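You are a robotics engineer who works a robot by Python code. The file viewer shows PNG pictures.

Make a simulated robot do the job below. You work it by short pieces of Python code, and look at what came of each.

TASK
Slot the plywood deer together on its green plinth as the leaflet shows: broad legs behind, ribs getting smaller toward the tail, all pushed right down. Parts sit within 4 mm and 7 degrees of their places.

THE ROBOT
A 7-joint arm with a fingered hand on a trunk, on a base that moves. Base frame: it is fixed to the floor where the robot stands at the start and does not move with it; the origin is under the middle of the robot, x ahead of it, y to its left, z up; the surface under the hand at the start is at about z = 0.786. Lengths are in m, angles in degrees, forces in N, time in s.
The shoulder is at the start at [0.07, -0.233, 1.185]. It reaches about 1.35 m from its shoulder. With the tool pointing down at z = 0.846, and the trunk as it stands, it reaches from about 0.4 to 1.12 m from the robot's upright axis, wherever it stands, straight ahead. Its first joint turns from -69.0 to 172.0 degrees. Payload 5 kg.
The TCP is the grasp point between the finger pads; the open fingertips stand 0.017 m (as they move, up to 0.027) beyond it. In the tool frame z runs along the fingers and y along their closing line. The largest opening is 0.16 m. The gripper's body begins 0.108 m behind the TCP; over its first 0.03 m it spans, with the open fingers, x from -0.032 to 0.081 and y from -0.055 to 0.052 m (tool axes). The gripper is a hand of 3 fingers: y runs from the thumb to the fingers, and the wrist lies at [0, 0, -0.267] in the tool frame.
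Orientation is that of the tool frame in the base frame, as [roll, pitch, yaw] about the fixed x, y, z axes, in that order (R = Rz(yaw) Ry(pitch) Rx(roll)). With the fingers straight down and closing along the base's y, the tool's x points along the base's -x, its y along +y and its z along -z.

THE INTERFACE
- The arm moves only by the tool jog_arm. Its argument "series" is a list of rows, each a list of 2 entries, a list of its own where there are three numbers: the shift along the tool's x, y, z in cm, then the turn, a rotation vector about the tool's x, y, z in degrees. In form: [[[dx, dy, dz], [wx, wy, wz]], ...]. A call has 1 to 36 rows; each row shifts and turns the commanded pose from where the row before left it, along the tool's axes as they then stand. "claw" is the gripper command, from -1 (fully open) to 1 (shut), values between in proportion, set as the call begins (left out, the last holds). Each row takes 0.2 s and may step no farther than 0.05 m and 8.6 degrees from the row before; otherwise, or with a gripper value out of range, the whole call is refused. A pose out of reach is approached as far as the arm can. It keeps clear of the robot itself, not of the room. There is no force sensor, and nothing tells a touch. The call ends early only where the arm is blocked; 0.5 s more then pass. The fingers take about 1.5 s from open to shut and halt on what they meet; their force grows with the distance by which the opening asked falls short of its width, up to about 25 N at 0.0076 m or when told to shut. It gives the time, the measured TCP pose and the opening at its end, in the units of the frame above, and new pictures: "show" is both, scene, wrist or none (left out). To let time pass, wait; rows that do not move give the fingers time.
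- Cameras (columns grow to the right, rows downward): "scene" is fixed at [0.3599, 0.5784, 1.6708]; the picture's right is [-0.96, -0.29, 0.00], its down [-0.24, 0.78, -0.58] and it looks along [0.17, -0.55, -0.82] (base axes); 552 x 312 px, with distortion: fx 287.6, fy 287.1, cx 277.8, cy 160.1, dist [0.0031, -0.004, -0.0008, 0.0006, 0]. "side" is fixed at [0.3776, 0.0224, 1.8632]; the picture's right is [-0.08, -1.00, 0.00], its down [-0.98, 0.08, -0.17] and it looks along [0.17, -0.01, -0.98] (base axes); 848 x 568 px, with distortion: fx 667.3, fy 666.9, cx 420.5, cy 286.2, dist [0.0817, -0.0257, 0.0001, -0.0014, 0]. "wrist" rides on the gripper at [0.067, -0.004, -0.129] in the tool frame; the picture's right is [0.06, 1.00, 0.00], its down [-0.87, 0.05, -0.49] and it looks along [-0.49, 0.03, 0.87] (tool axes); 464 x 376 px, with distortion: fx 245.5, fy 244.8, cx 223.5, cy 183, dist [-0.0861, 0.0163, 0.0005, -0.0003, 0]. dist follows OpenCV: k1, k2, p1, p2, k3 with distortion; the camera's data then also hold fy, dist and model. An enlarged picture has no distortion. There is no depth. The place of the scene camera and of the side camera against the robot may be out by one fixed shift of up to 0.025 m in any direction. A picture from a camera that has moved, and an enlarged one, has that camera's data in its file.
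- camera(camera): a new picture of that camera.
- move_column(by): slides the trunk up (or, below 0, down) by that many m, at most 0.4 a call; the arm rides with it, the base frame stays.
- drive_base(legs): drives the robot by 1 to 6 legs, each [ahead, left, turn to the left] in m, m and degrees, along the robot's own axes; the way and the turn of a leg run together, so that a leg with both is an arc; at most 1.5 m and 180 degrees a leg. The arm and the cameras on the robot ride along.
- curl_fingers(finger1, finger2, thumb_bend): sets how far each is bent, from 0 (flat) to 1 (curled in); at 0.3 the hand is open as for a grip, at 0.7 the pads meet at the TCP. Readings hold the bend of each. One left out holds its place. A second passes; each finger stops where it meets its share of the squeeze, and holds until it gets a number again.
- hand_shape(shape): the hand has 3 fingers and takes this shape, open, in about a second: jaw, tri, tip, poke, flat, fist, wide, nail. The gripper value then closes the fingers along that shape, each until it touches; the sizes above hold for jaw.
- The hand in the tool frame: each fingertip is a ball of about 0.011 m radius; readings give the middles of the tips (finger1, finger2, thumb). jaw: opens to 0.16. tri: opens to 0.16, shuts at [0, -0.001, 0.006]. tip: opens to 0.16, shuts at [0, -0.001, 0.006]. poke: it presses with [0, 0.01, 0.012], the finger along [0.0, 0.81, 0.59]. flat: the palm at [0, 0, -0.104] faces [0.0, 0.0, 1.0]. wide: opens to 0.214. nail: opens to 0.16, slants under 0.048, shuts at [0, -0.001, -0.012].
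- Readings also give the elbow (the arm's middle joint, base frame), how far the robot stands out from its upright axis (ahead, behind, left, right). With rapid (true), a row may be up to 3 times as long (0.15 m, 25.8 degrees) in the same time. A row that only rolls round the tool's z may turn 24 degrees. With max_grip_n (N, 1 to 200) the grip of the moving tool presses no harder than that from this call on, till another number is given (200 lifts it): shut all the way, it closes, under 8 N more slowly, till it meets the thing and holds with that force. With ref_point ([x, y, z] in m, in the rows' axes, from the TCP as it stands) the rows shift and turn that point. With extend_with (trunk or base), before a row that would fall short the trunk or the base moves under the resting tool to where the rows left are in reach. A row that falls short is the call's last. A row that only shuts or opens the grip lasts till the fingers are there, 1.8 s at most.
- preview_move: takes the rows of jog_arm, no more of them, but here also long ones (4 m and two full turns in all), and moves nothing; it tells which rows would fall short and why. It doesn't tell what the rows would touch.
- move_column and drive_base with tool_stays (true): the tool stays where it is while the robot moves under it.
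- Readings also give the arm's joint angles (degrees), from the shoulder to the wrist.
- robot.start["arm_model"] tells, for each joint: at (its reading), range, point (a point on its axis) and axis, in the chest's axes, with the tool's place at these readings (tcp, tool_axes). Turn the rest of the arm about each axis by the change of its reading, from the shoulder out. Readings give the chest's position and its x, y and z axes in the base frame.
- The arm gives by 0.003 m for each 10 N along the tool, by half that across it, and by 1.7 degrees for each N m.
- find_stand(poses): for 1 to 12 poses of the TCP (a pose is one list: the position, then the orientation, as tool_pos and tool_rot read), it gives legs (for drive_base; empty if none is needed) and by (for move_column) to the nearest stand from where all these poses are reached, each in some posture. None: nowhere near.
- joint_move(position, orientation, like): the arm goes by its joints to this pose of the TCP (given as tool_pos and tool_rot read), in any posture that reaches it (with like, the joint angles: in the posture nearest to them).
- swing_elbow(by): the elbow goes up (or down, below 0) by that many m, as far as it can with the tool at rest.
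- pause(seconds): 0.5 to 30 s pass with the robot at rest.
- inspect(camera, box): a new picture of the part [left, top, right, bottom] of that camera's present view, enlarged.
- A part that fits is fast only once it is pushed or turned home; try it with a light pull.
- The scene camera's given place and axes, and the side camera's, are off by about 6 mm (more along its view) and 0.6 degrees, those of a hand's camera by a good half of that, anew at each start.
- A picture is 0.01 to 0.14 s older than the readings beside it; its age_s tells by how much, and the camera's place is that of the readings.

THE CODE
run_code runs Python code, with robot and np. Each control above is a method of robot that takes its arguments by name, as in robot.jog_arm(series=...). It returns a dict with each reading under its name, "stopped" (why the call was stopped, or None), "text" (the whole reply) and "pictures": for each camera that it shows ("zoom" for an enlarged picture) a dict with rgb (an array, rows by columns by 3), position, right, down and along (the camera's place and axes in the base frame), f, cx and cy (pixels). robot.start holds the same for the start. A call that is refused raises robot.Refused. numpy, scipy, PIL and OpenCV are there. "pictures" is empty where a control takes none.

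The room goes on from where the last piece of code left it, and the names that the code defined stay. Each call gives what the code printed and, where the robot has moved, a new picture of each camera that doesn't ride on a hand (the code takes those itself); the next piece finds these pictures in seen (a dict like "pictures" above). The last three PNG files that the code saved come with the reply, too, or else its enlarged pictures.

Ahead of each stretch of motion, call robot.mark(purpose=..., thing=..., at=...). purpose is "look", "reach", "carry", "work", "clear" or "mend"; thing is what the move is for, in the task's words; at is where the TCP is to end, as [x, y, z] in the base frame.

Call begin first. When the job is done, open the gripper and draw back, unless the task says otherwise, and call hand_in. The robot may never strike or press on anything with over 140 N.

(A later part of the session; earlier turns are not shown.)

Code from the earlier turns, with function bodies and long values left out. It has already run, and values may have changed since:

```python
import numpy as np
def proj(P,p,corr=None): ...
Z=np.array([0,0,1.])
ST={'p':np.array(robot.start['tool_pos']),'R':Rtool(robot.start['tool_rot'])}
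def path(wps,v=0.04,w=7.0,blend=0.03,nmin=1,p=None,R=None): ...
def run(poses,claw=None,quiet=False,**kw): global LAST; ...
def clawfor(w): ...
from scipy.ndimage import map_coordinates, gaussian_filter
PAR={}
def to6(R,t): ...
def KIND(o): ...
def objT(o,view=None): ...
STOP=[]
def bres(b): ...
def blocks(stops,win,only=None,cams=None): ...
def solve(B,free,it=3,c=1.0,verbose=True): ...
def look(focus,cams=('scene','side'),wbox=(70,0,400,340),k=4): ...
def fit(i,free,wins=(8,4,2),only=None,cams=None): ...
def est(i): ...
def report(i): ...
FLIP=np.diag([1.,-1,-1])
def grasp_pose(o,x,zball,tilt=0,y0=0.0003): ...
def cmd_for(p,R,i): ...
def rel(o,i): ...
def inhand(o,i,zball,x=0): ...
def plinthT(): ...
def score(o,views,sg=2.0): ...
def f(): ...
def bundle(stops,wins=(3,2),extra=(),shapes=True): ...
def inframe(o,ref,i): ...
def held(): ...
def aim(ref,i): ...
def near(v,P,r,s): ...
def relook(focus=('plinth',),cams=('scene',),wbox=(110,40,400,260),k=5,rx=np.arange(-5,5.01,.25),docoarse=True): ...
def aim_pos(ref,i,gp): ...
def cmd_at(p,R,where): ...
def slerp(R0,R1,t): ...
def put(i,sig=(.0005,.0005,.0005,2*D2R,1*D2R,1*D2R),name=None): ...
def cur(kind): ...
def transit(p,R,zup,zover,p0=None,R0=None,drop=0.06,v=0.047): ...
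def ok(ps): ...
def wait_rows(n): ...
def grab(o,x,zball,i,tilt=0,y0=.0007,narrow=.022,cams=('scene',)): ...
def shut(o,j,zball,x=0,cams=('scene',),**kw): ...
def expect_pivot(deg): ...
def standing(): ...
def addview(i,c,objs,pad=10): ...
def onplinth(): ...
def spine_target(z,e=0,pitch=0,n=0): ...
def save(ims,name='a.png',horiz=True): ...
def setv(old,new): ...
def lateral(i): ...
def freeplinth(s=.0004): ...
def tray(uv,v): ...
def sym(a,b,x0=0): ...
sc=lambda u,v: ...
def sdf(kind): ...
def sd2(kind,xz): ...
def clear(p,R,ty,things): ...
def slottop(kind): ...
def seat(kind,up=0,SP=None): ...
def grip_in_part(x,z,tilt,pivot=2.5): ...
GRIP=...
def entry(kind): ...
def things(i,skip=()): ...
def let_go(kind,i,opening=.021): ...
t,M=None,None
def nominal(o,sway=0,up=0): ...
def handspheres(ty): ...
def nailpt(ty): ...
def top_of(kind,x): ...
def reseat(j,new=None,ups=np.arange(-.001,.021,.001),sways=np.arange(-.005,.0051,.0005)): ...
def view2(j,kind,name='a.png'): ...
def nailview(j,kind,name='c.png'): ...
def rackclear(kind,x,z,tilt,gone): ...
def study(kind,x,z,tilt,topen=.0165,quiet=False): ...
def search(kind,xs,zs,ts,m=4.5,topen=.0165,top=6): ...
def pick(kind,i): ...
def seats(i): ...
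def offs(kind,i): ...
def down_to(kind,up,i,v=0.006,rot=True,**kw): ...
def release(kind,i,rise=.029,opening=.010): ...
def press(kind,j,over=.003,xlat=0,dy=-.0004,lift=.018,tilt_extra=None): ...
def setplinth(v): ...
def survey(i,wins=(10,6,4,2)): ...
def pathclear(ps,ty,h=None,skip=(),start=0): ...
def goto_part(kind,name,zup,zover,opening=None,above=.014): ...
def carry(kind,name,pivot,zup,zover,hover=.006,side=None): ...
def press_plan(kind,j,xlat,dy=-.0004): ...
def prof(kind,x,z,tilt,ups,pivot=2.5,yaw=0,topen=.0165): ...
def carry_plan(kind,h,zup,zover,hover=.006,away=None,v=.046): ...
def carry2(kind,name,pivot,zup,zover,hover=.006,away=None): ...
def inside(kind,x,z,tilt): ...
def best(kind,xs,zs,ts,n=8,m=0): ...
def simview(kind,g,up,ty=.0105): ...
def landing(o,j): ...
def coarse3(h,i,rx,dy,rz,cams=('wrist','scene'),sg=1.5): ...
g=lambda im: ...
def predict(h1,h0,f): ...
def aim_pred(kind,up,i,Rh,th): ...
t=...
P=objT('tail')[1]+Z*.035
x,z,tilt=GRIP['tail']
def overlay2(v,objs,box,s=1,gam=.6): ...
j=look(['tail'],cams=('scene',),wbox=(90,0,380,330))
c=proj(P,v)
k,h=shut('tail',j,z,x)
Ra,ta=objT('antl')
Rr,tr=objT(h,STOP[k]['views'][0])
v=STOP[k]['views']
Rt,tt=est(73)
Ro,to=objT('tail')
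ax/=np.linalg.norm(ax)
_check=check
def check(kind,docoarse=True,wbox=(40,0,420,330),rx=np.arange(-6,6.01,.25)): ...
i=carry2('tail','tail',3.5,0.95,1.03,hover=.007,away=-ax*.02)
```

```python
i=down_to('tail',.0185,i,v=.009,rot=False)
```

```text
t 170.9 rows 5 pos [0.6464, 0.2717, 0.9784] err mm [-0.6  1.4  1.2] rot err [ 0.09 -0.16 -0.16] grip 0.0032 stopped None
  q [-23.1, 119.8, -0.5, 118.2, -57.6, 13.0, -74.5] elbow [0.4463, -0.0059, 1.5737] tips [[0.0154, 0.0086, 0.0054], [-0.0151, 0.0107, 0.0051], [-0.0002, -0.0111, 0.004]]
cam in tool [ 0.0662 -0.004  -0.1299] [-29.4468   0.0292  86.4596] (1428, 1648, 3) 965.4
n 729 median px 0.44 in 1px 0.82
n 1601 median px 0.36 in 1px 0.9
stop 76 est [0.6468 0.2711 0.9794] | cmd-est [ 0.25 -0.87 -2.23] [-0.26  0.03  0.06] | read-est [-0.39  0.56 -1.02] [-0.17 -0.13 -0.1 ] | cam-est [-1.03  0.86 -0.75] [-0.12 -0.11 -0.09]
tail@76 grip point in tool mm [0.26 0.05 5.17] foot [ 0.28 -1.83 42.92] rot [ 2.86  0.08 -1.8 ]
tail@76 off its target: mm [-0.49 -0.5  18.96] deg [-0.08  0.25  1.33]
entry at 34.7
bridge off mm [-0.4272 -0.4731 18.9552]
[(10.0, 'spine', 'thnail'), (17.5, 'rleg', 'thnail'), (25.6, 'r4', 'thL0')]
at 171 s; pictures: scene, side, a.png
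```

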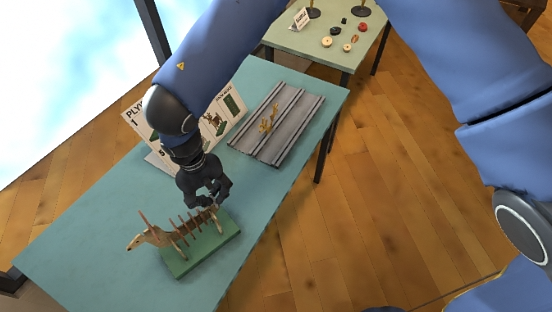

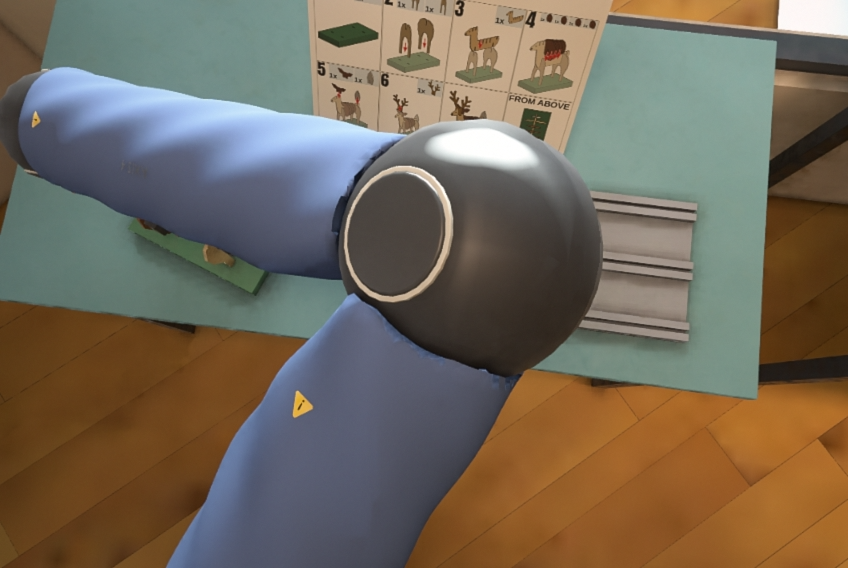

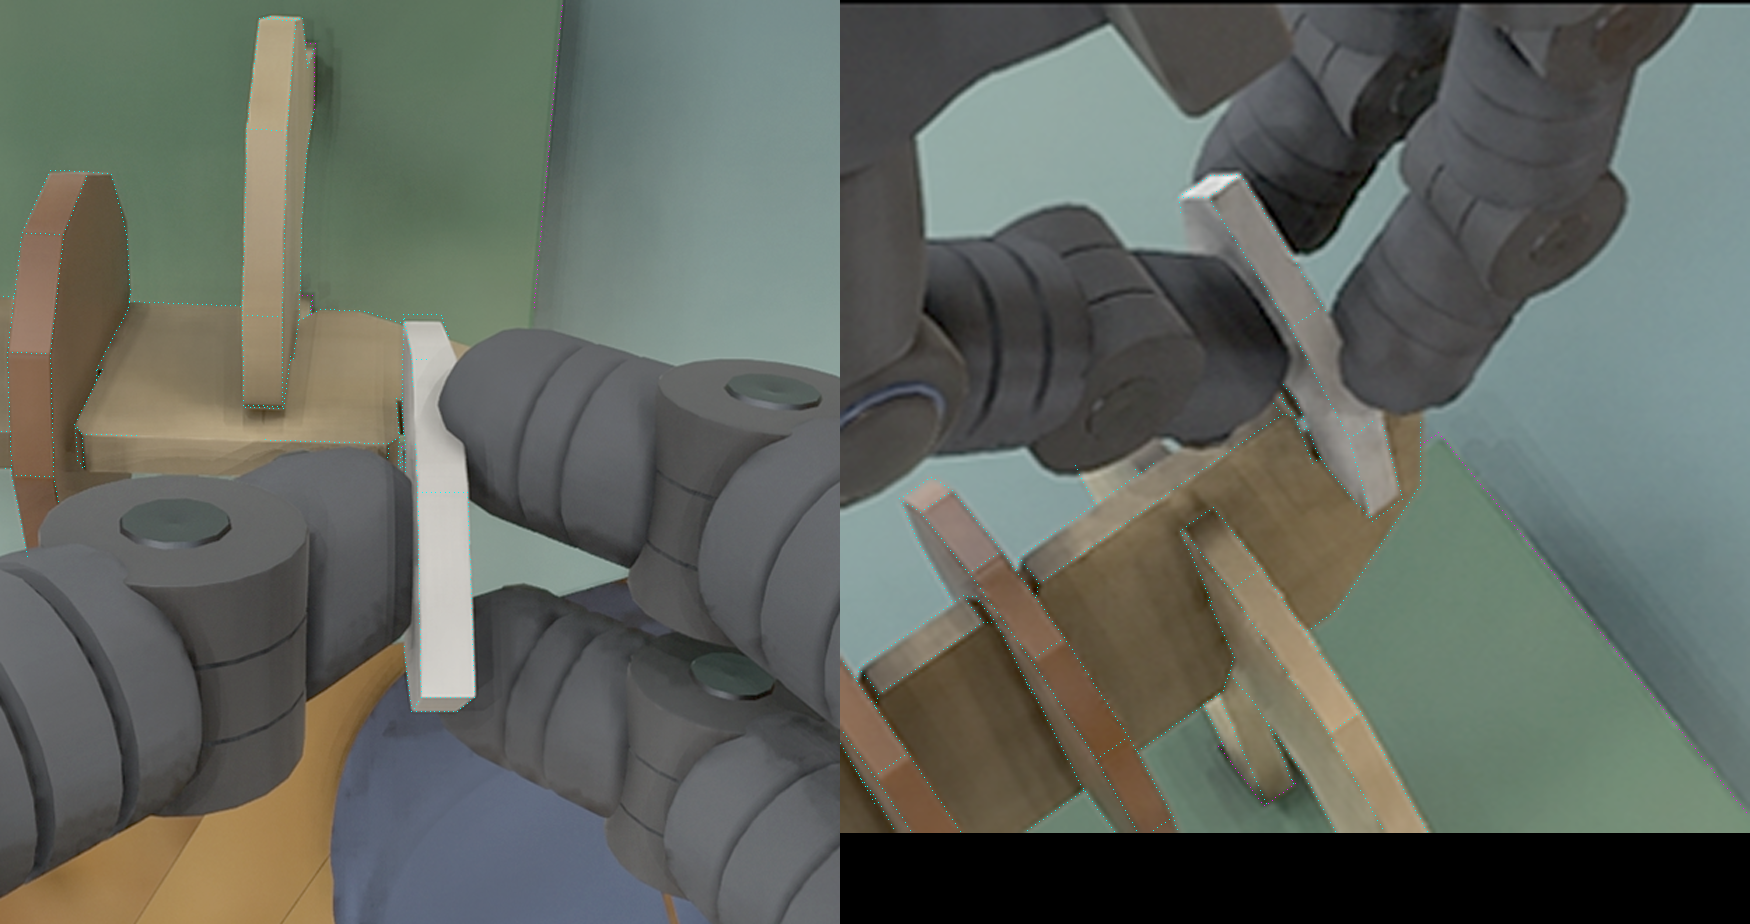

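```python
o_=offs('tail',i); Rs,ts=seat('tail'); d=-Rs@(o_*[.6,.6,0])-Z*(o_[2]-.0113)
run(path([(ST['p']+d,None)],v=.006)); i=check('tail'); print('bridge off mm',offs('tail',i)*1000)
Re,te=est(i); th=things(i)
for r in (0,.004,.012): print(r,clear(te+Z*r,Re,.0105,th)[:2],clear(te+Z*r,Re,.0165,th)[:2])
```

```text
t 171.8 rows 2 pos [0.6479, 0.2711, 0.9716] err mm [0.5 0.7 2.1] rot err [ 0.09 -0.16 -0.16] grip 0.0032 stopped None
  q [-24.0, 119.5, -0.4, 117.9, -57.1, 12.5, -74.6] elbow [0.4482, -0.0061, 1.5714] tips [[0.0154, 0.0086, 0.0054], [-0.0151, 0.0107, 0.0051], [-0.0002, -0.0111, 0.004]]
cam in tool [ 0.0677 -0.0036 -0.129 ] [-29.5383   0.0339  86.4358] (1428, 1648, 3) 965.4
n 693 median px 0.47 in 1px 0.84
n 1551 median px 0.35 in 1px 0.9
stop 77 est [0.6474 0.2712 0.9726] | cmd-est [ 0.02 -0.8  -3.02] [-0.22  0.12  0.11] | read-est [ 0.51 -0.08 -0.95] [-0.13 -0.03 -0.05] | cam-est [ 0.67 -0.91 -1.47] [-0.04  0.06 -0.02]
tail@77 grip point in tool mm [ 0.41 -0.04  4.92] foot [ 0.42 -1.9  42.67] rot [ 2.81  0.05 -1.99]
tail@77 off its target: mm [ 0.21 -0.05 12.34] deg [-0.11  0.18  1.47]
entry at 34.7
bridge off mm [ 0.2542 -0.0192 12.3357]
0 [(3.1, 'spine', 'thnail'), (10.8, 'rleg', 'thnail')] [(2.8, 'spine', 'thnail'), (9.9, 'rleg', 'thnail')]
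0.004 [(7.1, 'spine', 'thnail'), (14.7, 'rleg', 'thnail')] [(6.8, 'spine', 'thnail'), (13.9, 'rleg', 'thnail')]
0.012 [(15.1, 'spine', 'thnail'), (22.5, 'rleg', 'thnail')] [(14.8, 'spine', 'thnail'), (21.9, 'rleg', 'thnail')]
at 172 s; pictures: scene, side, a.png
```

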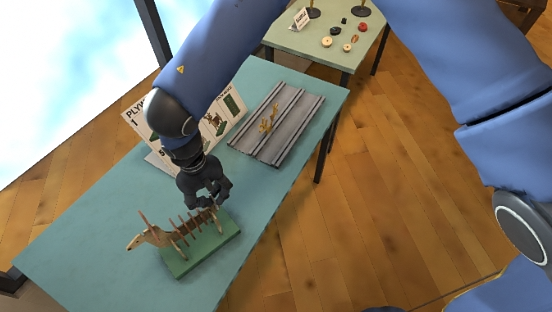

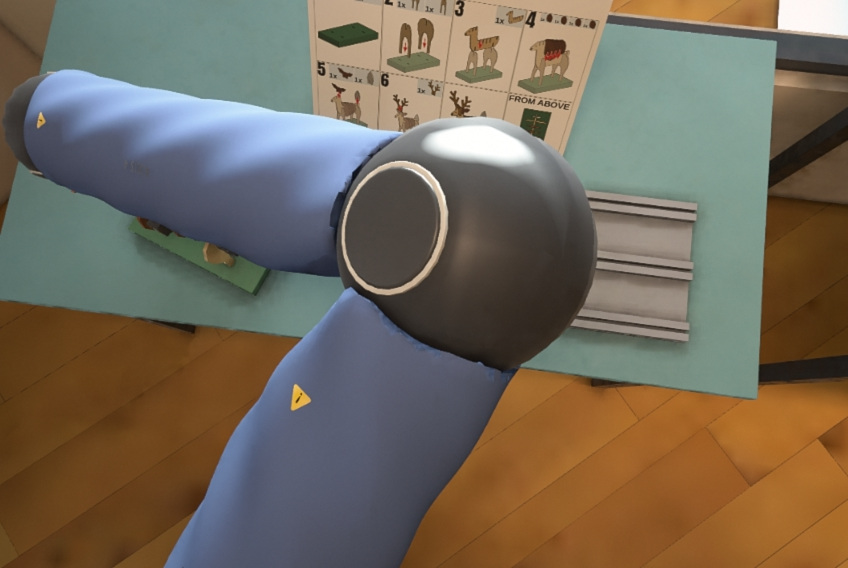

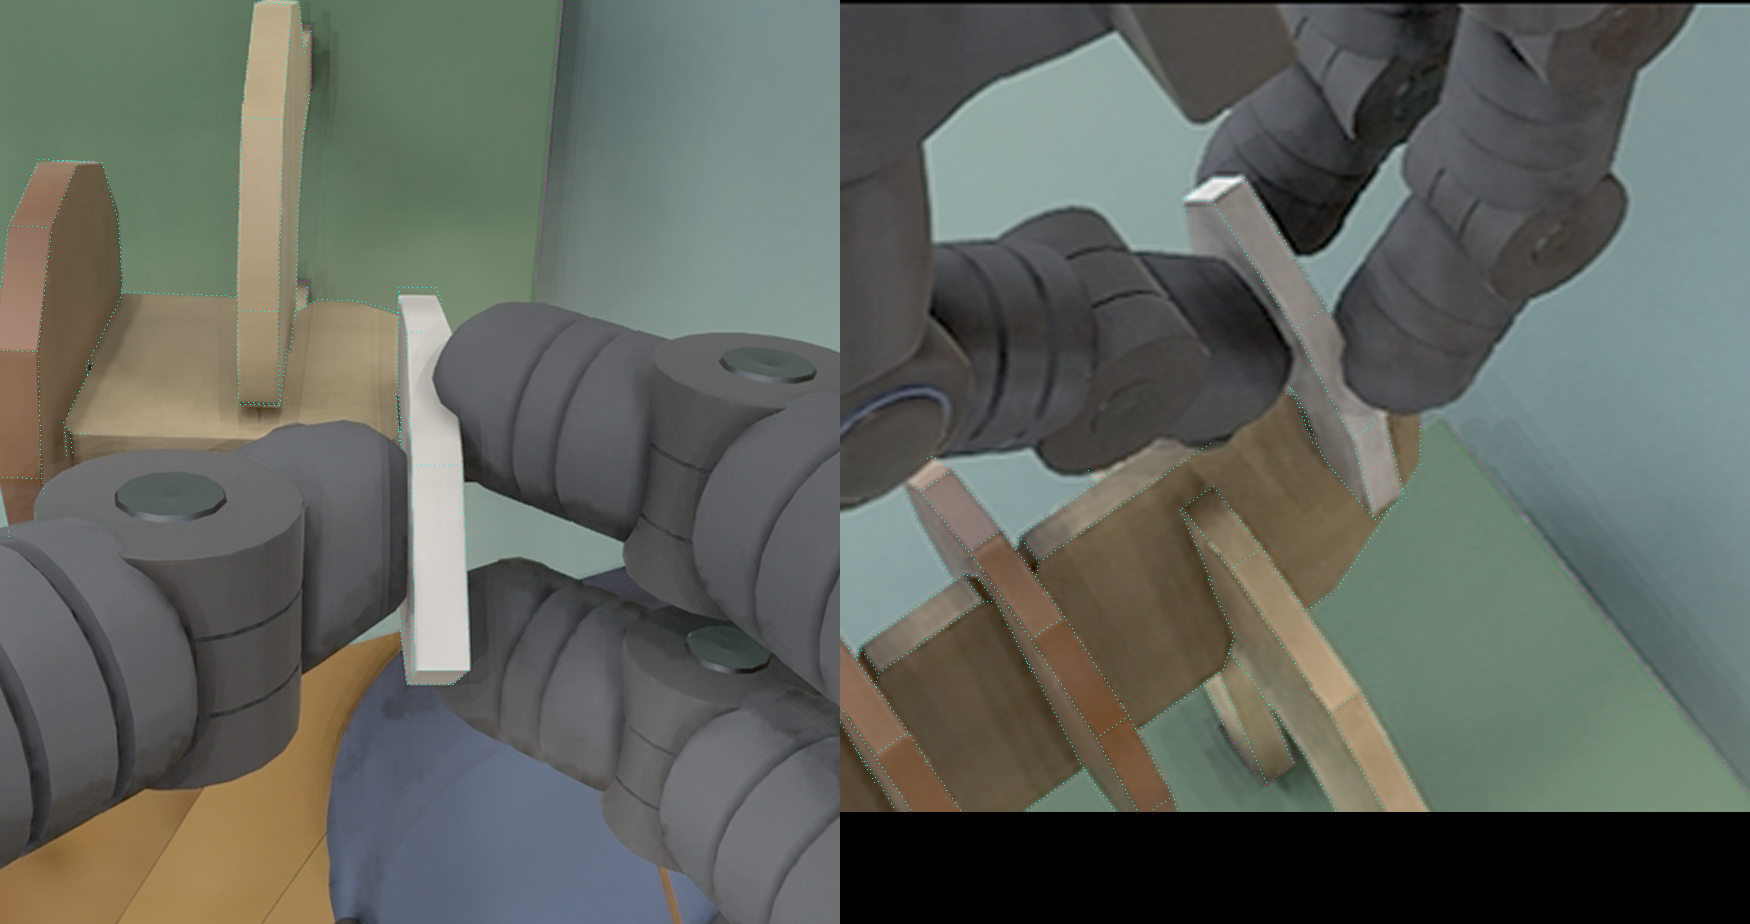

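```python
_score=score
def score(o,views,sg=2.0):
    if KIND(o)!='tail': return _score(o,views,sg)
    tot=0
    for v in views:
        key='_w%g'%sg
        if key not in v:
            g=[gaussian_filter(v['rgb'][...,k].astype(np.float32),1.0) for k in range(3)]
            v[key]=gaussian_filter(np.minimum(np.sqrt(sum(np.gradient(a,axis=1)**2+np.gradient(a,axis=0)**2 for a in g)),20),sg)
        R,t=objT(o,v); P=v['_vis'][o]@R.T+t
        if len(P): c=proj(P,v); tot+=map_coordinates(v[key],[c[:,1],c[:,0]],order=1).sum()
    return tot
robot.mark(purpose='clear',thing='tail',at=[float(a) for a in te+Z*.036])
j=release('tail',i,rise=.036,opening=.010)
```

```text
t 173.8 rows 6 pos [0.6483, 0.2704, 1.0073] err mm [0.9 0.  1.8] rot err [ 0.18 -0.21 -0.06] grip 0.0083 stopped None
  q [-19.7, 120.7, -1.2, 118.3, -59.2, 15.3, -74.8] elbow [0.4343, -0.013, 1.5896] tips [[0.0148, 0.0149, 0.0057], [-0.0158, 0.015, 0.0071], [0.0001, -0.0171, 0.005]]
cam in tool [ 0.0665 -0.0038 -0.13  ] [-29.4773   0.0239  86.5828] (1428, 1648, 3) 965.4
sway mm -0.5
n 906 median px 0.59 in 1px 0.71
n 1716 median px 0.29 in 1px 0.88
height mm 0.0 [1656, 1709, 1704, 1674, 1660, 1641, 1609, 1568, 1519, 1464, 1419, 1383, 1331, 1272, 1222, 1193, 1164, 1126, 1100, 1087, 1067, 1045]
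n 1824 median px 0.27 in 1px 0.9
stop 78 est [0.6479 0.2704 1.0081] | cmd-est [-0.45 -0.07 -2.6 ] [-0.32  0.2   0.17] | read-est [ 0.43 -0.05 -0.83] [-0.14 -0.01  0.11] | cam-est [-0.02  0.1  -0.44] [-0.07  0.02 -0.  ]
   fleg@p11 [ 61.87   0.08 -17.4 ] [  0.05   0.02 -90.07]
   rleg@p19 [-62.21   0.32 -17.19] [  0.05   0.25 -90.04]
   r1@p59 [35.48  0.32 72.37] [  0.09   0.38 -89.67]
   r2@p50 [11.65  0.37 76.87] [ -0.09   0.25 -90.19]
   r3@p42 [-12.37   0.51  82.58] [  0.02   0.49 -90.05]
   r4@p33 [-36.14   0.3   87.73] [  0.02   0.44 -89.81]
   ears@p69 [ 79.41   0.41 192.43] [ -0.06   0.17 -89.48]
   tail@p77 [-82.52   0.42 110.66] [ -0.01   0.59 -88.12]
   spine@p26 [-0.48  0.18 87.54] [  -0.07   -0.17 -179.9 ]
tail@p77 off its target: mm [-0.42 -0.11  0.56] deg [0.15 0.51 1.78]
at 174 s; pictures: scene, side, b.png
```

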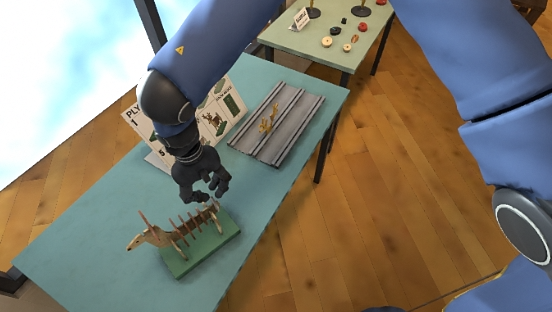

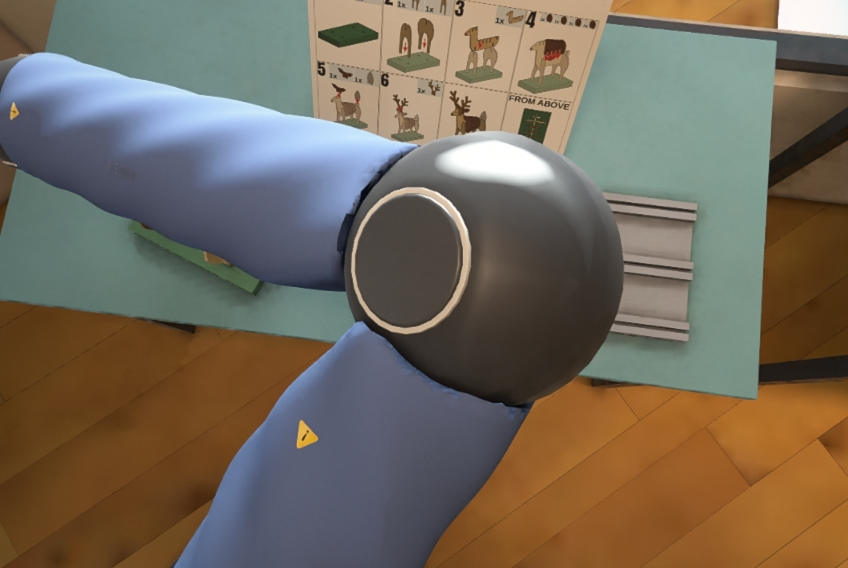

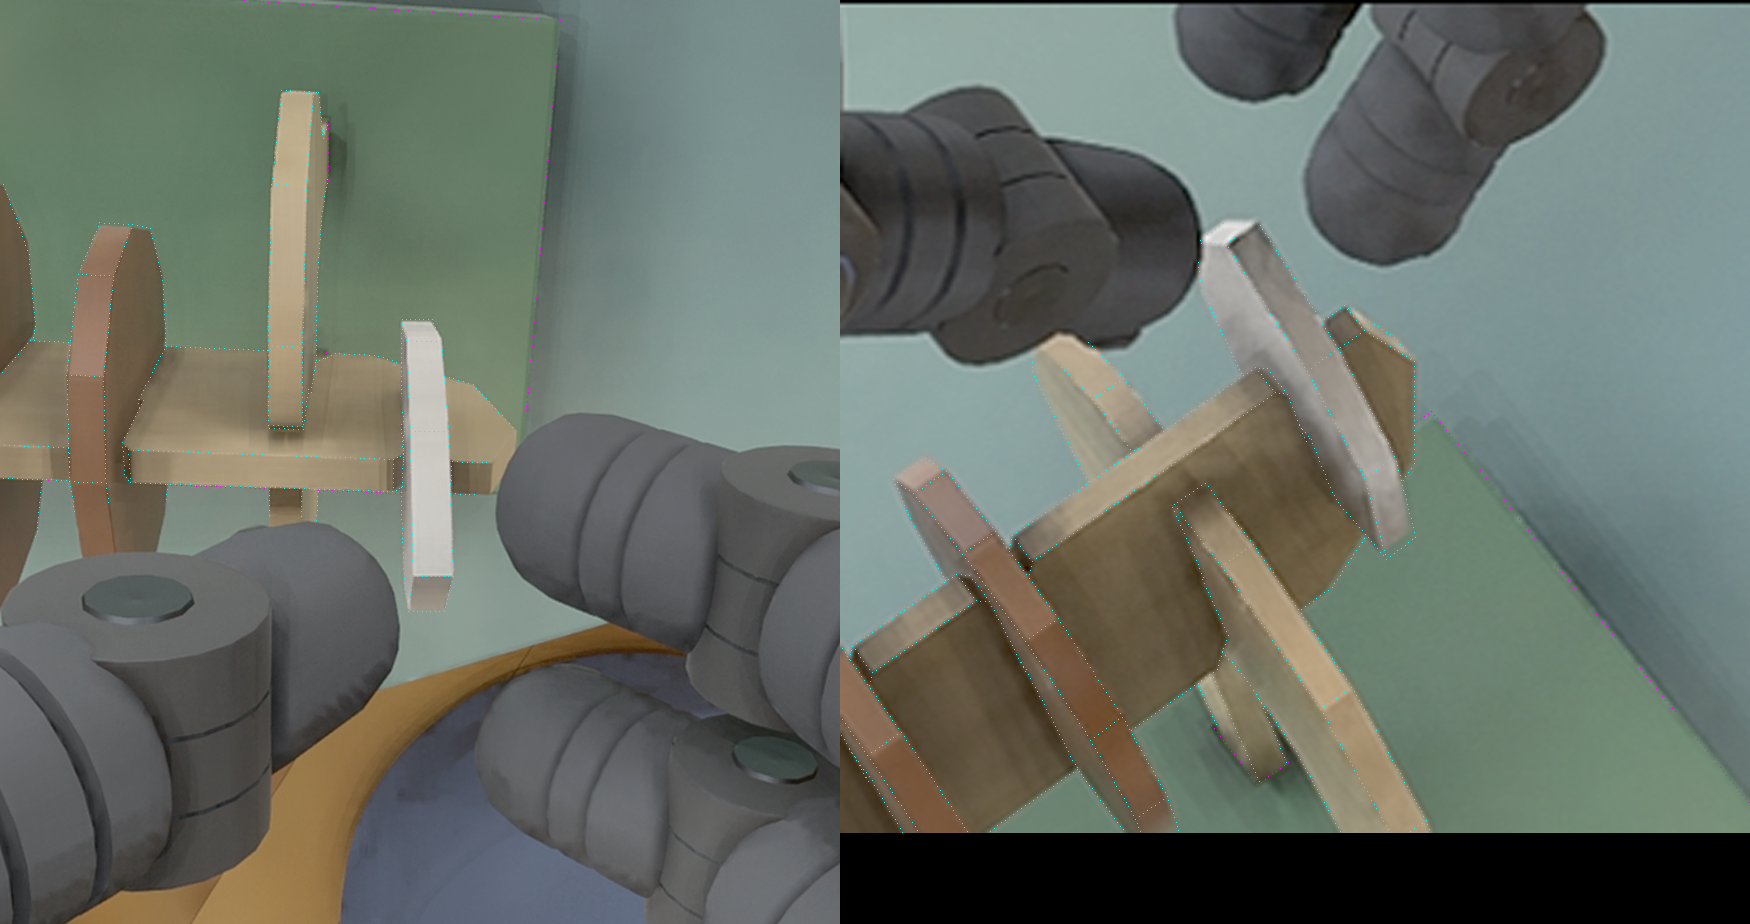

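```python
ims=[]
for g in ((.035,.072,-9),(-.035,.072,9)):
    print(study('antl',*g)); prof('antl',*g,(.02,.006,0),3.5,0); ims+=simview('antl',g,.036)
save(ims)
for s in (1,):
    print([(round(a[0],2),)+tuple(float(b) for b in a[1:]) for a in best('antl',np.arange(33,37.1,.25),np.arange(69,75,.25),np.arange(-14,0,1),n=10)])
```

```text
(np.float64(18.1), 'antl', [35.0, 72.0, -9.0], 'inside', [4.5, 4.3, 4.4], 'short', np.float64(-0.0), (10.5, 'ears', 'f1nail'), 'rack', (42.7, 'rail', ''))
antl 0.035 0.072 -9 pivot 3.5 inside [4.5 4.3 4.4]
   0.02 [(31.1, 'ears', 'f1nail'), (37.6, 'spine', 'cam')] | open [(30.6, 'ears', 'f1nail'), (37.6, 'spine', 'cam')]
   0.006 [(17.9, 'ears', 'f1nail'), (33.8, 'spine', 'f2nail')] | open [(16.7, 'ears', 'f1nail'), (34.2, 'spine', 'f2nail')]
   0 [(12.7, 'ears', 'f1nail'), (28.2, 'spine', 'f2nail')] | open [(10.7, 'ears', 'f1nail'), (28.5, 'spine', 'f2nail')]
(np.float64(18.1), 'antl', [-35.0, 72.0, 9.0], 'inside', [4.4, 4.5, 4.4], 'short', np.float64(-0.0), (10.5, 'ears', 'f2nail'), 'rack', (42.7, 'rail', ''))
antl -0.035 0.072 9 pivot 3.5 inside [4.4 4.5 4.4]
   0.02 [(31.1, 'ears', 'f2nail'), (37.2, 'spine', 'cam')] | open [(30.6, 'ears', 'f2nail'), (37.2, 'spine', 'cam')]
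   0.006 [(17.9, 'ears', 'f2nail'), (33.9, 'spine', 'f1nail')] | open [(16.7, 'ears', 'f2nail'), (34.2, 'spine', 'f1nail')]
   0 [(12.7, 'ears', 'f2nail'), (28.2, 'spine', 'f1nail')] | open [(10.7, 'ears', 'f2nail'), (28.6, 'spine', 'f1nail')]
[(np.float64(4.46), 34.5, 72.25, -11.0), (np.float64(4.43), 34.75, 72.0, -9.0), (np.float64(4.42), 34.5, 72.25, -10.0), (np.float64(4.41), 34.75, 72.25, -10.0), (np.float64(4.41), 34.5, 72.0, -10.0), (np.float64(4.36), 34.5, 72.5, -12.0), (np.float64(4.36), 34.75, 72.0, -10.0), (np.float64(4.36), 34.5, 72.5, -11.0), (np.float64(4.35), 34.75, 71.75, -8.0), (np.float64(4.33), 34.75, 71.75, -9.0)]
at 174 s; pictures: a.png
```

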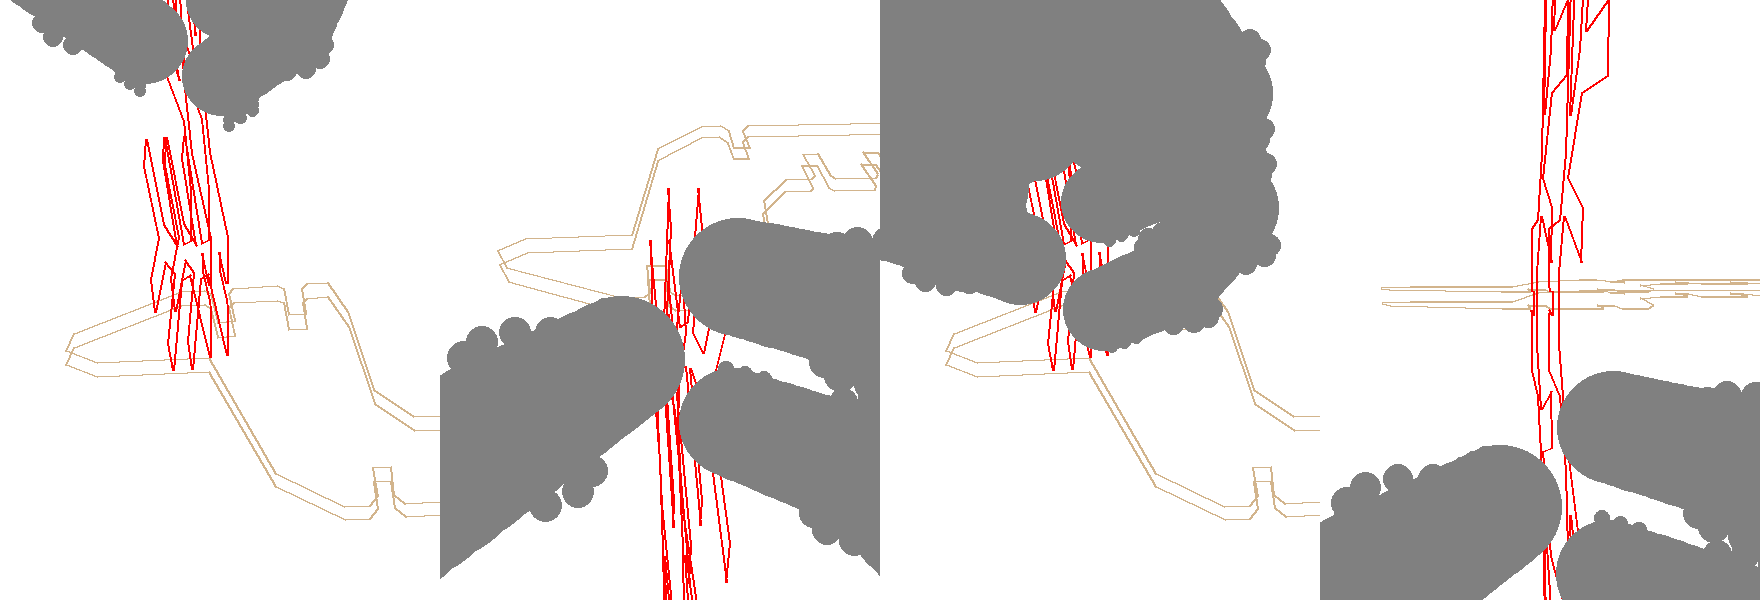

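```python
GRIP['antl']=(.03475,.072,-9.5)
i=goto_part('antl','antlers',zup=1.045,zover=1.0,opening=.03)
a,b=survey(i); seats(i)
v=STOP[i]['views']; P=objT('antl')[1]+objT('antl')[0]@np.array([.03,0,.07]); save([near(v[0],P,(420,420),1.0),near(v[1],P,(130,130),3.2)])
```

```text
clearance [(11.5, 'antl', 'f1L0tip', 13), (20.4, 'tail', 'thL0tip', 0), (38.0, 'rleg', 'thL2', 2)]
[[ 0.647  0.646  0.643  0.64   0.638  0.635  0.632  0.63   0.627  0.625  0.622  0.62   0.62   0.62   0.62 ]
 [ 0.27   0.239  0.196  0.152  0.108  0.065  0.021 -0.022 -0.066 -0.11  -0.153 -0.182 -0.185 -0.185 -0.185]
 [ 1.024  1.037  1.037  1.033  1.029  1.025  1.02   1.016  1.012  1.007  1.001  0.969  0.924  0.894  0.879]]
t 177.4 rows 15 pos [0.6179, -0.1824, 0.8796] err mm [-2.2  2.3  0.8] rot err [ 0.22 -0.27  0.03] grip 0.0288 stopped None
  q [28.7, 116.3, -79.9, 93.2, -33.8, 27.7, -51.0] elbow [0.2666, -0.1706, 1.5278] tips [[0.0145, 0.0249, 0.0057], [-0.0152, 0.0249, 0.0062], [0.0006, -0.0273, 0.0053]]
cam in tool [ 0.0665 -0.0033 -0.1296] [-29.4409   0.0261  86.48  ] (1463, 1431, 3) 969.3
n 810 median px 0.27 in 1px 0.92
stop 79 est [ 0.6183 -0.1831  0.88  ] | cmd-est [ 1.85 -1.57 -1.19] [-0.18  0.3  -0.03] | read-est [-0.38  0.73 -0.4 ] [ 0.03  0.03 -0.  ] | cam-est [-1.05  1.29 -0.41] [ 0.06 -0.01 -0.02]
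antl grip point in tool mm [ 4.08 -1.13 19.91] foot [-17.98  -0.83  96.75] rot [-0.25  9.74  0.05]
n 2324 median px 0.22 in 1px 0.94
plinth residual px [0.52 0.41]
   fleg@p11 [ 61.8    0.26 -17.11] [  0.01   0.01 -90.07]
   rleg@p19 [-62.14   0.38 -17.18] [  0.04   0.1  -90.07]
   r1@p59 [35.52  0.44 72.87] [  0.1    0.24 -89.65]
   r2@p50 [11.77  0.71 77.4 ] [  0.02   0.39 -90.1 ]
   r3@p42 [-12.26   0.87  83.02] [  0.1    0.65 -90.  ]
   r4@p33 [-36.07   0.51  88.58] [  0.14   0.51 -89.92]
   ears@p69 [ 79.5    0.58 192.39] [  0.11   0.06 -89.46]
   tail@p77 [-82.36   0.03 110.67] [  0.09   0.06 -88.16]
   spine@p26 [-0.34  0.3  87.83] [  -0.03   -0.07 -179.87]
r1@p59 off its target: mm [-0.06 -0.13  0.66] deg [0.17 0.21 0.21]
r2@p50 off its target: mm [-0.38  0.12  0.69] deg [ 0.09  0.36 -0.23]
r3@p42 off its target: mm [-0.6   0.08  0.56] deg [ 0.16  0.63 -0.14]
r4@p33 off its target: mm [-0.3   0.27  1.1 ] deg [ 0.21  0.48 -0.05]
ears@p69 off its target: mm [-0.15 -0.09 -0.  ] deg [0.18 0.03 0.4 ]
tail@p77 off its target: mm [ 0.07 -0.05  0.43] deg [0.15 0.03 1.7 ]
at 177 s; pictures: scene, side, a.png
```

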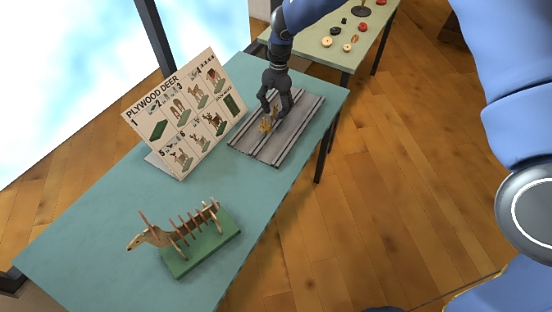

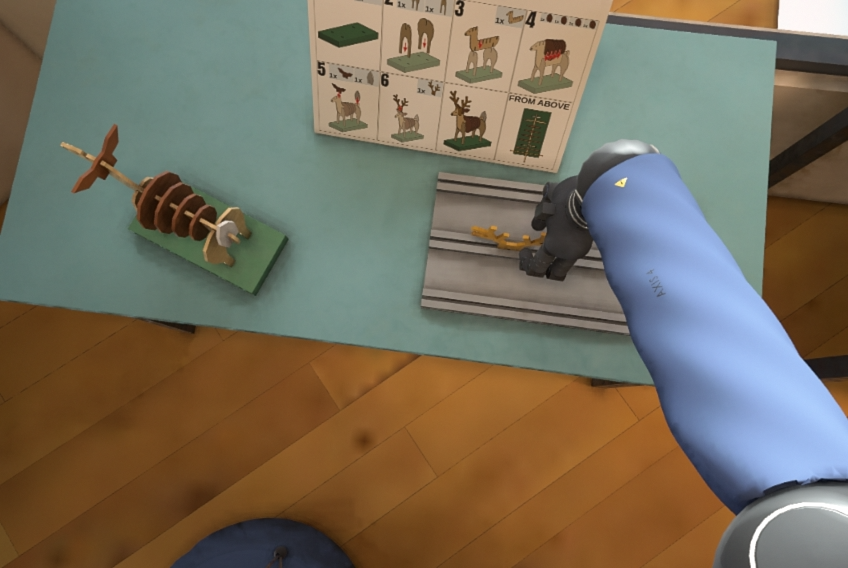

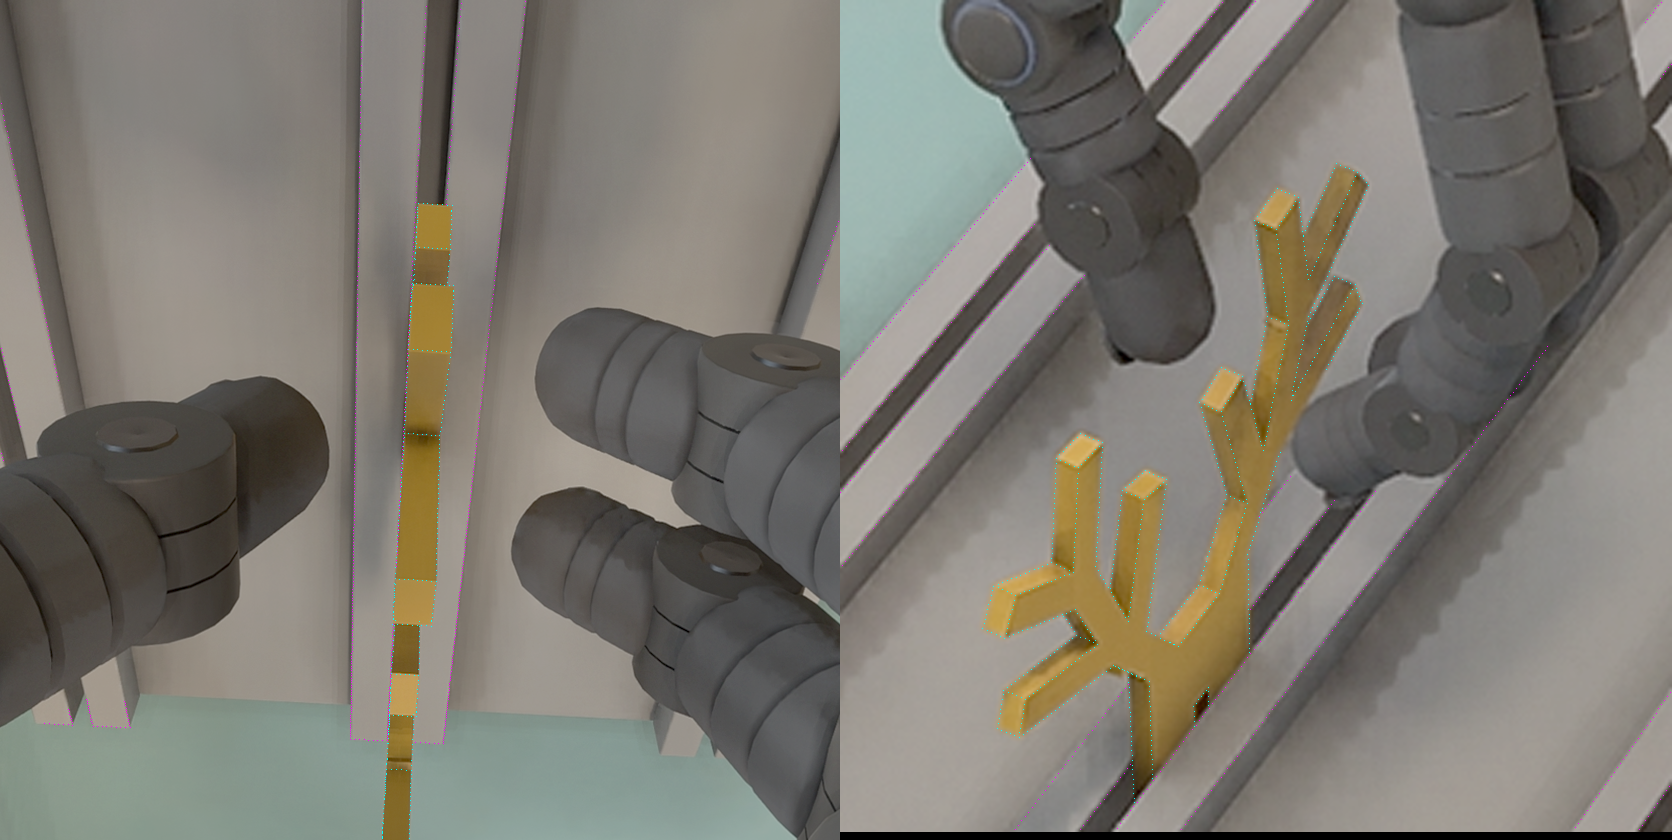

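```python
x,z,tilt=GRIP['antl']; g,Rg=grasp_pose('antl',x,z+.0003,tilt,.0006); p,R=cmd_for(g,Rg,i)
run(path([(p+np.array([-.0006,.0007,0]),R)],v=.012),claw=clawfor(.022),quiet=True)
j=look(['antl'],cams=('scene',),wbox=(90,0,380,330)); fit(j,['adj%d'%j]); report(j); inhand('antl',j,z,x); landing('antl',j)
v=STOP[j]['views']; save([near(v[0],P,(330,420),1.0),near(v[1],P,(130,130),3.2)])
```

```text
t 178.2 rows 2 pos [0.6194, -0.1841, 0.8644] err mm [-1.6  1.8 -0. ] rot err [ 0.31 -0.05  0.04] grip 0.0231 stopped None
cam in tool [ 0.0666 -0.0035 -0.1295] [-29.3931   0.0156  86.3692] (1408, 1255, 3) 970.1
n 919 median px 0.34 in 1px 0.81
stop 80 est [ 0.6191 -0.1847  0.865 ] | cmd-est [ 1.87 -1.19 -0.54] [-0.16  0.21  0.27] | read-est [ 0.3   0.64 -0.56] [0.15 0.16 0.31] | cam-est [-0.33  0.93 -0.71] [0.12 0.09 0.4 ]
antl grip point in tool mm [ 0.11 -0.08  5.32] foot [-22.34  -0.01  82.05] rot [ 0.06  9.45 -0.3 ]
tips on the part mm [[49.3, 68.9], [19.7, 73.8], [34.8, 72.8]] inside [4.3 4.5 4.5] y [-0.2  0.  -0.1]
over the rail mm 43.0
at 178 s; pictures: scene, side, a.png
```

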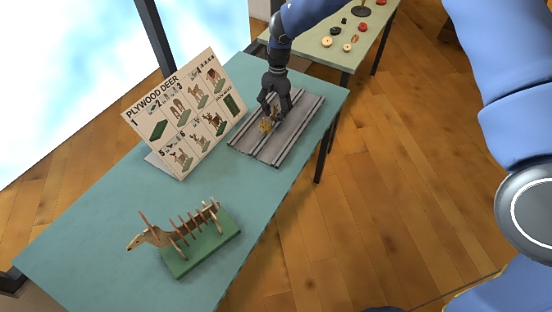

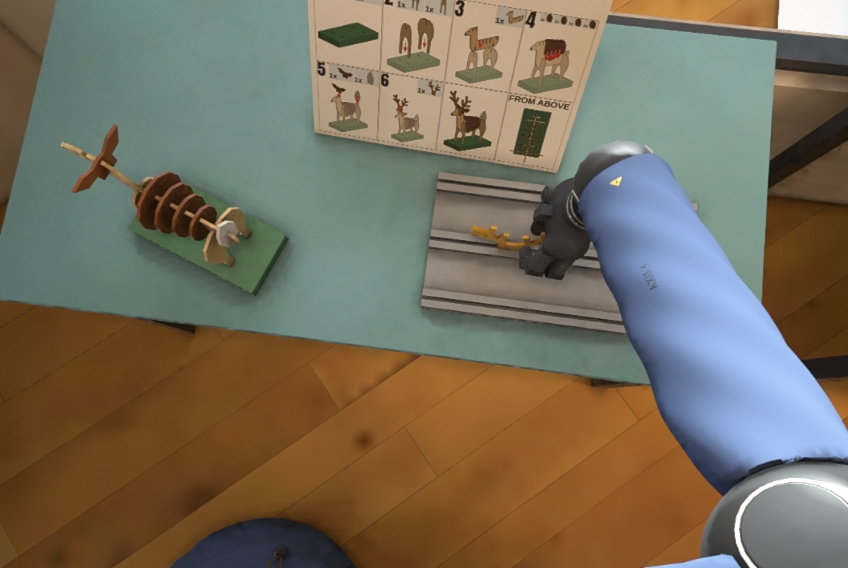

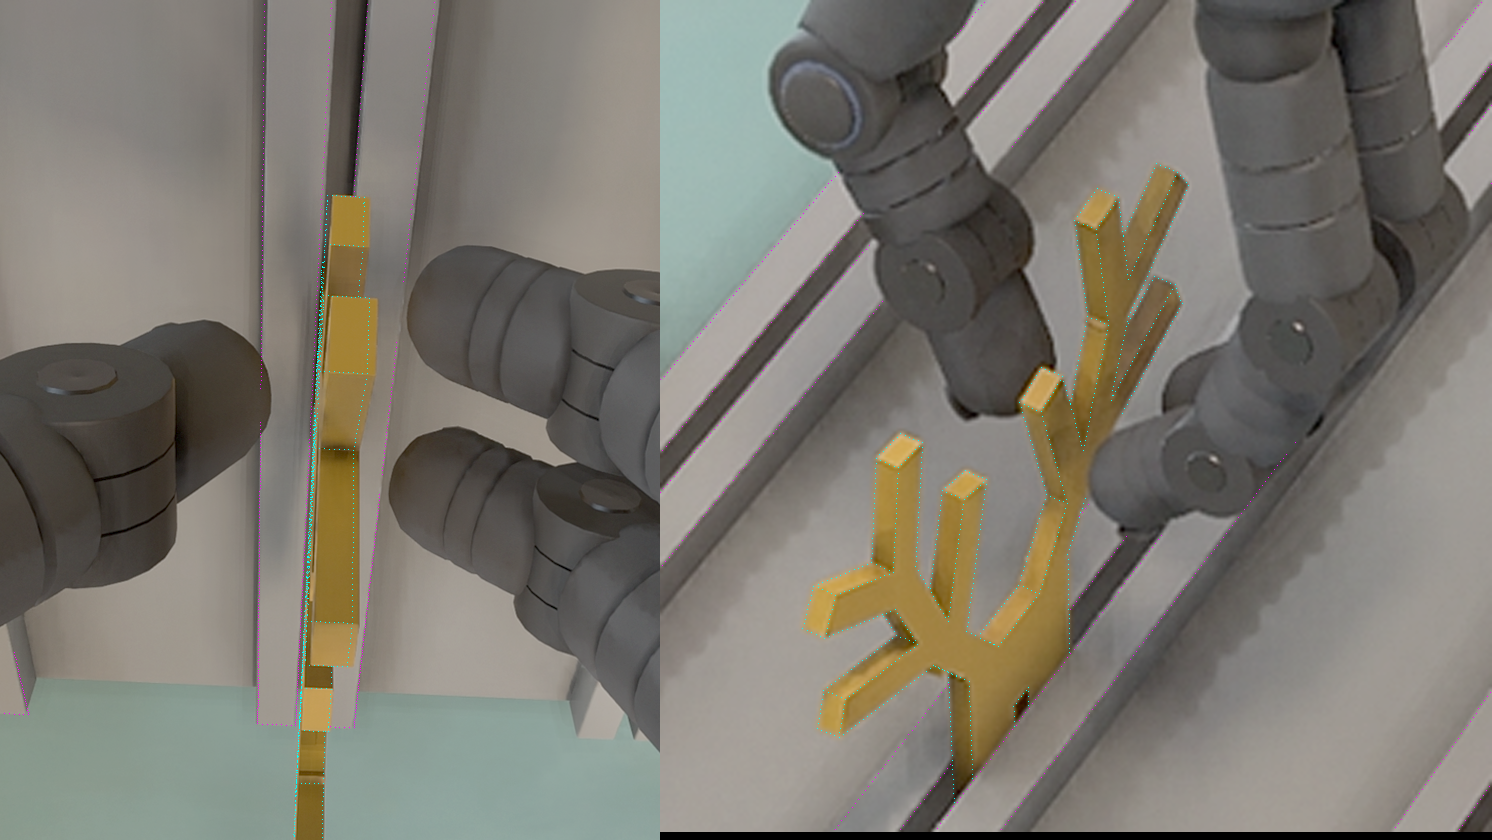

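```python
PAR['adj%d'%j]=np.zeros(6); best_=None
for dy_ in np.arange(-.0015,.0016,.0005):
    PAR['adj%d'%j]=np.zeros(6); PAR['adj%d'%j][1]=dy_; B=blocks([j],2); n_=sum(int((np.abs(bres(b))<1).sum()) for b in B)
    if best_ is None or n_>best_[0]: best_=(n_,dy_)
PAR['adj%d'%j]=np.zeros(6); PAR['adj%d'%j][1]=best_[1]; fit(j,['adj%d'%j],wins=(4,3,2)); report(j); landing('antl',j)
t,M=rel('antl',j); gy=(t+M@FLIP@np.array([x,0,z]))[1]; print(gy); assert -.0003<gy<.0015
k,h=shut('antl',j,z,x); landing(h,k)
v=STOP[k]['views']; save([near(v[0],P,(330,420),1.0),near(v[1],P,(130,130),3.2)])
```

```text
n 744 median px 0.29 in 1px 0.85
stop 80 est [ 0.6191 -0.1826  0.864 ] | cmd-est [ 1.85 -3.37  0.44] [-0.3   0.4  -0.16] | read-est [ 0.28 -1.54  0.42] [ 0.01  0.35 -0.12] | cam-est [-0.35 -1.25  0.27] [-0.02  0.28 -0.03]
tips on the part mm [[47.2, 67.9], [17.6, 72.9], [32.6, 71.9]] inside [4.5 2.3 3. ] y [-0.5 -0.5 -0.5]
over the rail mm 41.9
-0.0005066154381189897
Traceback (most recent call last):
  File "code113", line 6, in <module>
    t,M=rel('antl',j); gy=(t+M@FLIP@np.array([x,0,z]))[1]; print(gy); assert -.0003<gy<.0015
                                                                             ^^^^^^^^^^^^^^^
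AssertionError
at 178 s; pictures: none, as the robot has not moved
```

```python
res=[]
for dx_ in np.arange(-.0015,.0016,.0005):
    for dy_ in (-.001,0,.001):
        PAR['adj%d'%j]=np.zeros(6); PAR['adj%d'%j][:2]=dx_,dy_
        for w in (4,2): B=blocks([j],w); solve(B,['adj%d'%j],c=max(.7,w/3),it=2,verbose=False)
        B=blocks([j],2); res.append((sum(int((np.abs(bres(b))<.7).sum()) for b in B if b['o']=='antl' and b['v']['cam']=='wrist'),sum(int((np.abs(bres(b))<.7).sum()) for b in B),PAR['adj%d'%j].copy()))
res.sort(key=lambda r:-r[1]); print([(a,b,(c[:3]*1000).round(1).tolist()) for a,b,c in res[:8]])
PAR['adj%d'%j]=res[0][2]; report(j); landing('antl',j)
v=STOP[j]['views']; save([near(v[0],P,(200,330),1.4),near(v[1],P,(130,130),3.5)])
```

```text
[(313, 815, [0.6, -0.6, 0.0]), (285, 786, [0.7, -0.2, 0.0]), (294, 784, [0.8, 0.1, 0.1]), (256, 733, [0.6, -0.5, 0.2]), (257, 673, [-0.6, -0.8, 0.7]), (154, 655, [0.8, -0.6, 0.1]), (191, 654, [0.2, -0.3, -0.3]), (236, 647, [-0.5, -0.4, 0.8])]
stop 80 est [ 0.6197 -0.1846  0.8644] | cmd-est [ 1.26 -1.38  0.07] [-0.24  0.08 -0.05] | read-est [-0.31  0.46  0.04] [ 0.07  0.03 -0.01] | cam-est [-0.94  0.74 -0.11] [ 0.05 -0.04  0.08]
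tips on the part mm [[49.0, 68.3], [19.4, 73.2], [34.5, 72.2]] inside [4.4 4.2 4.5] y [0.5 0.5 0.5]
over the rail mm 42.4
at 178 s; pictures: a.png
```

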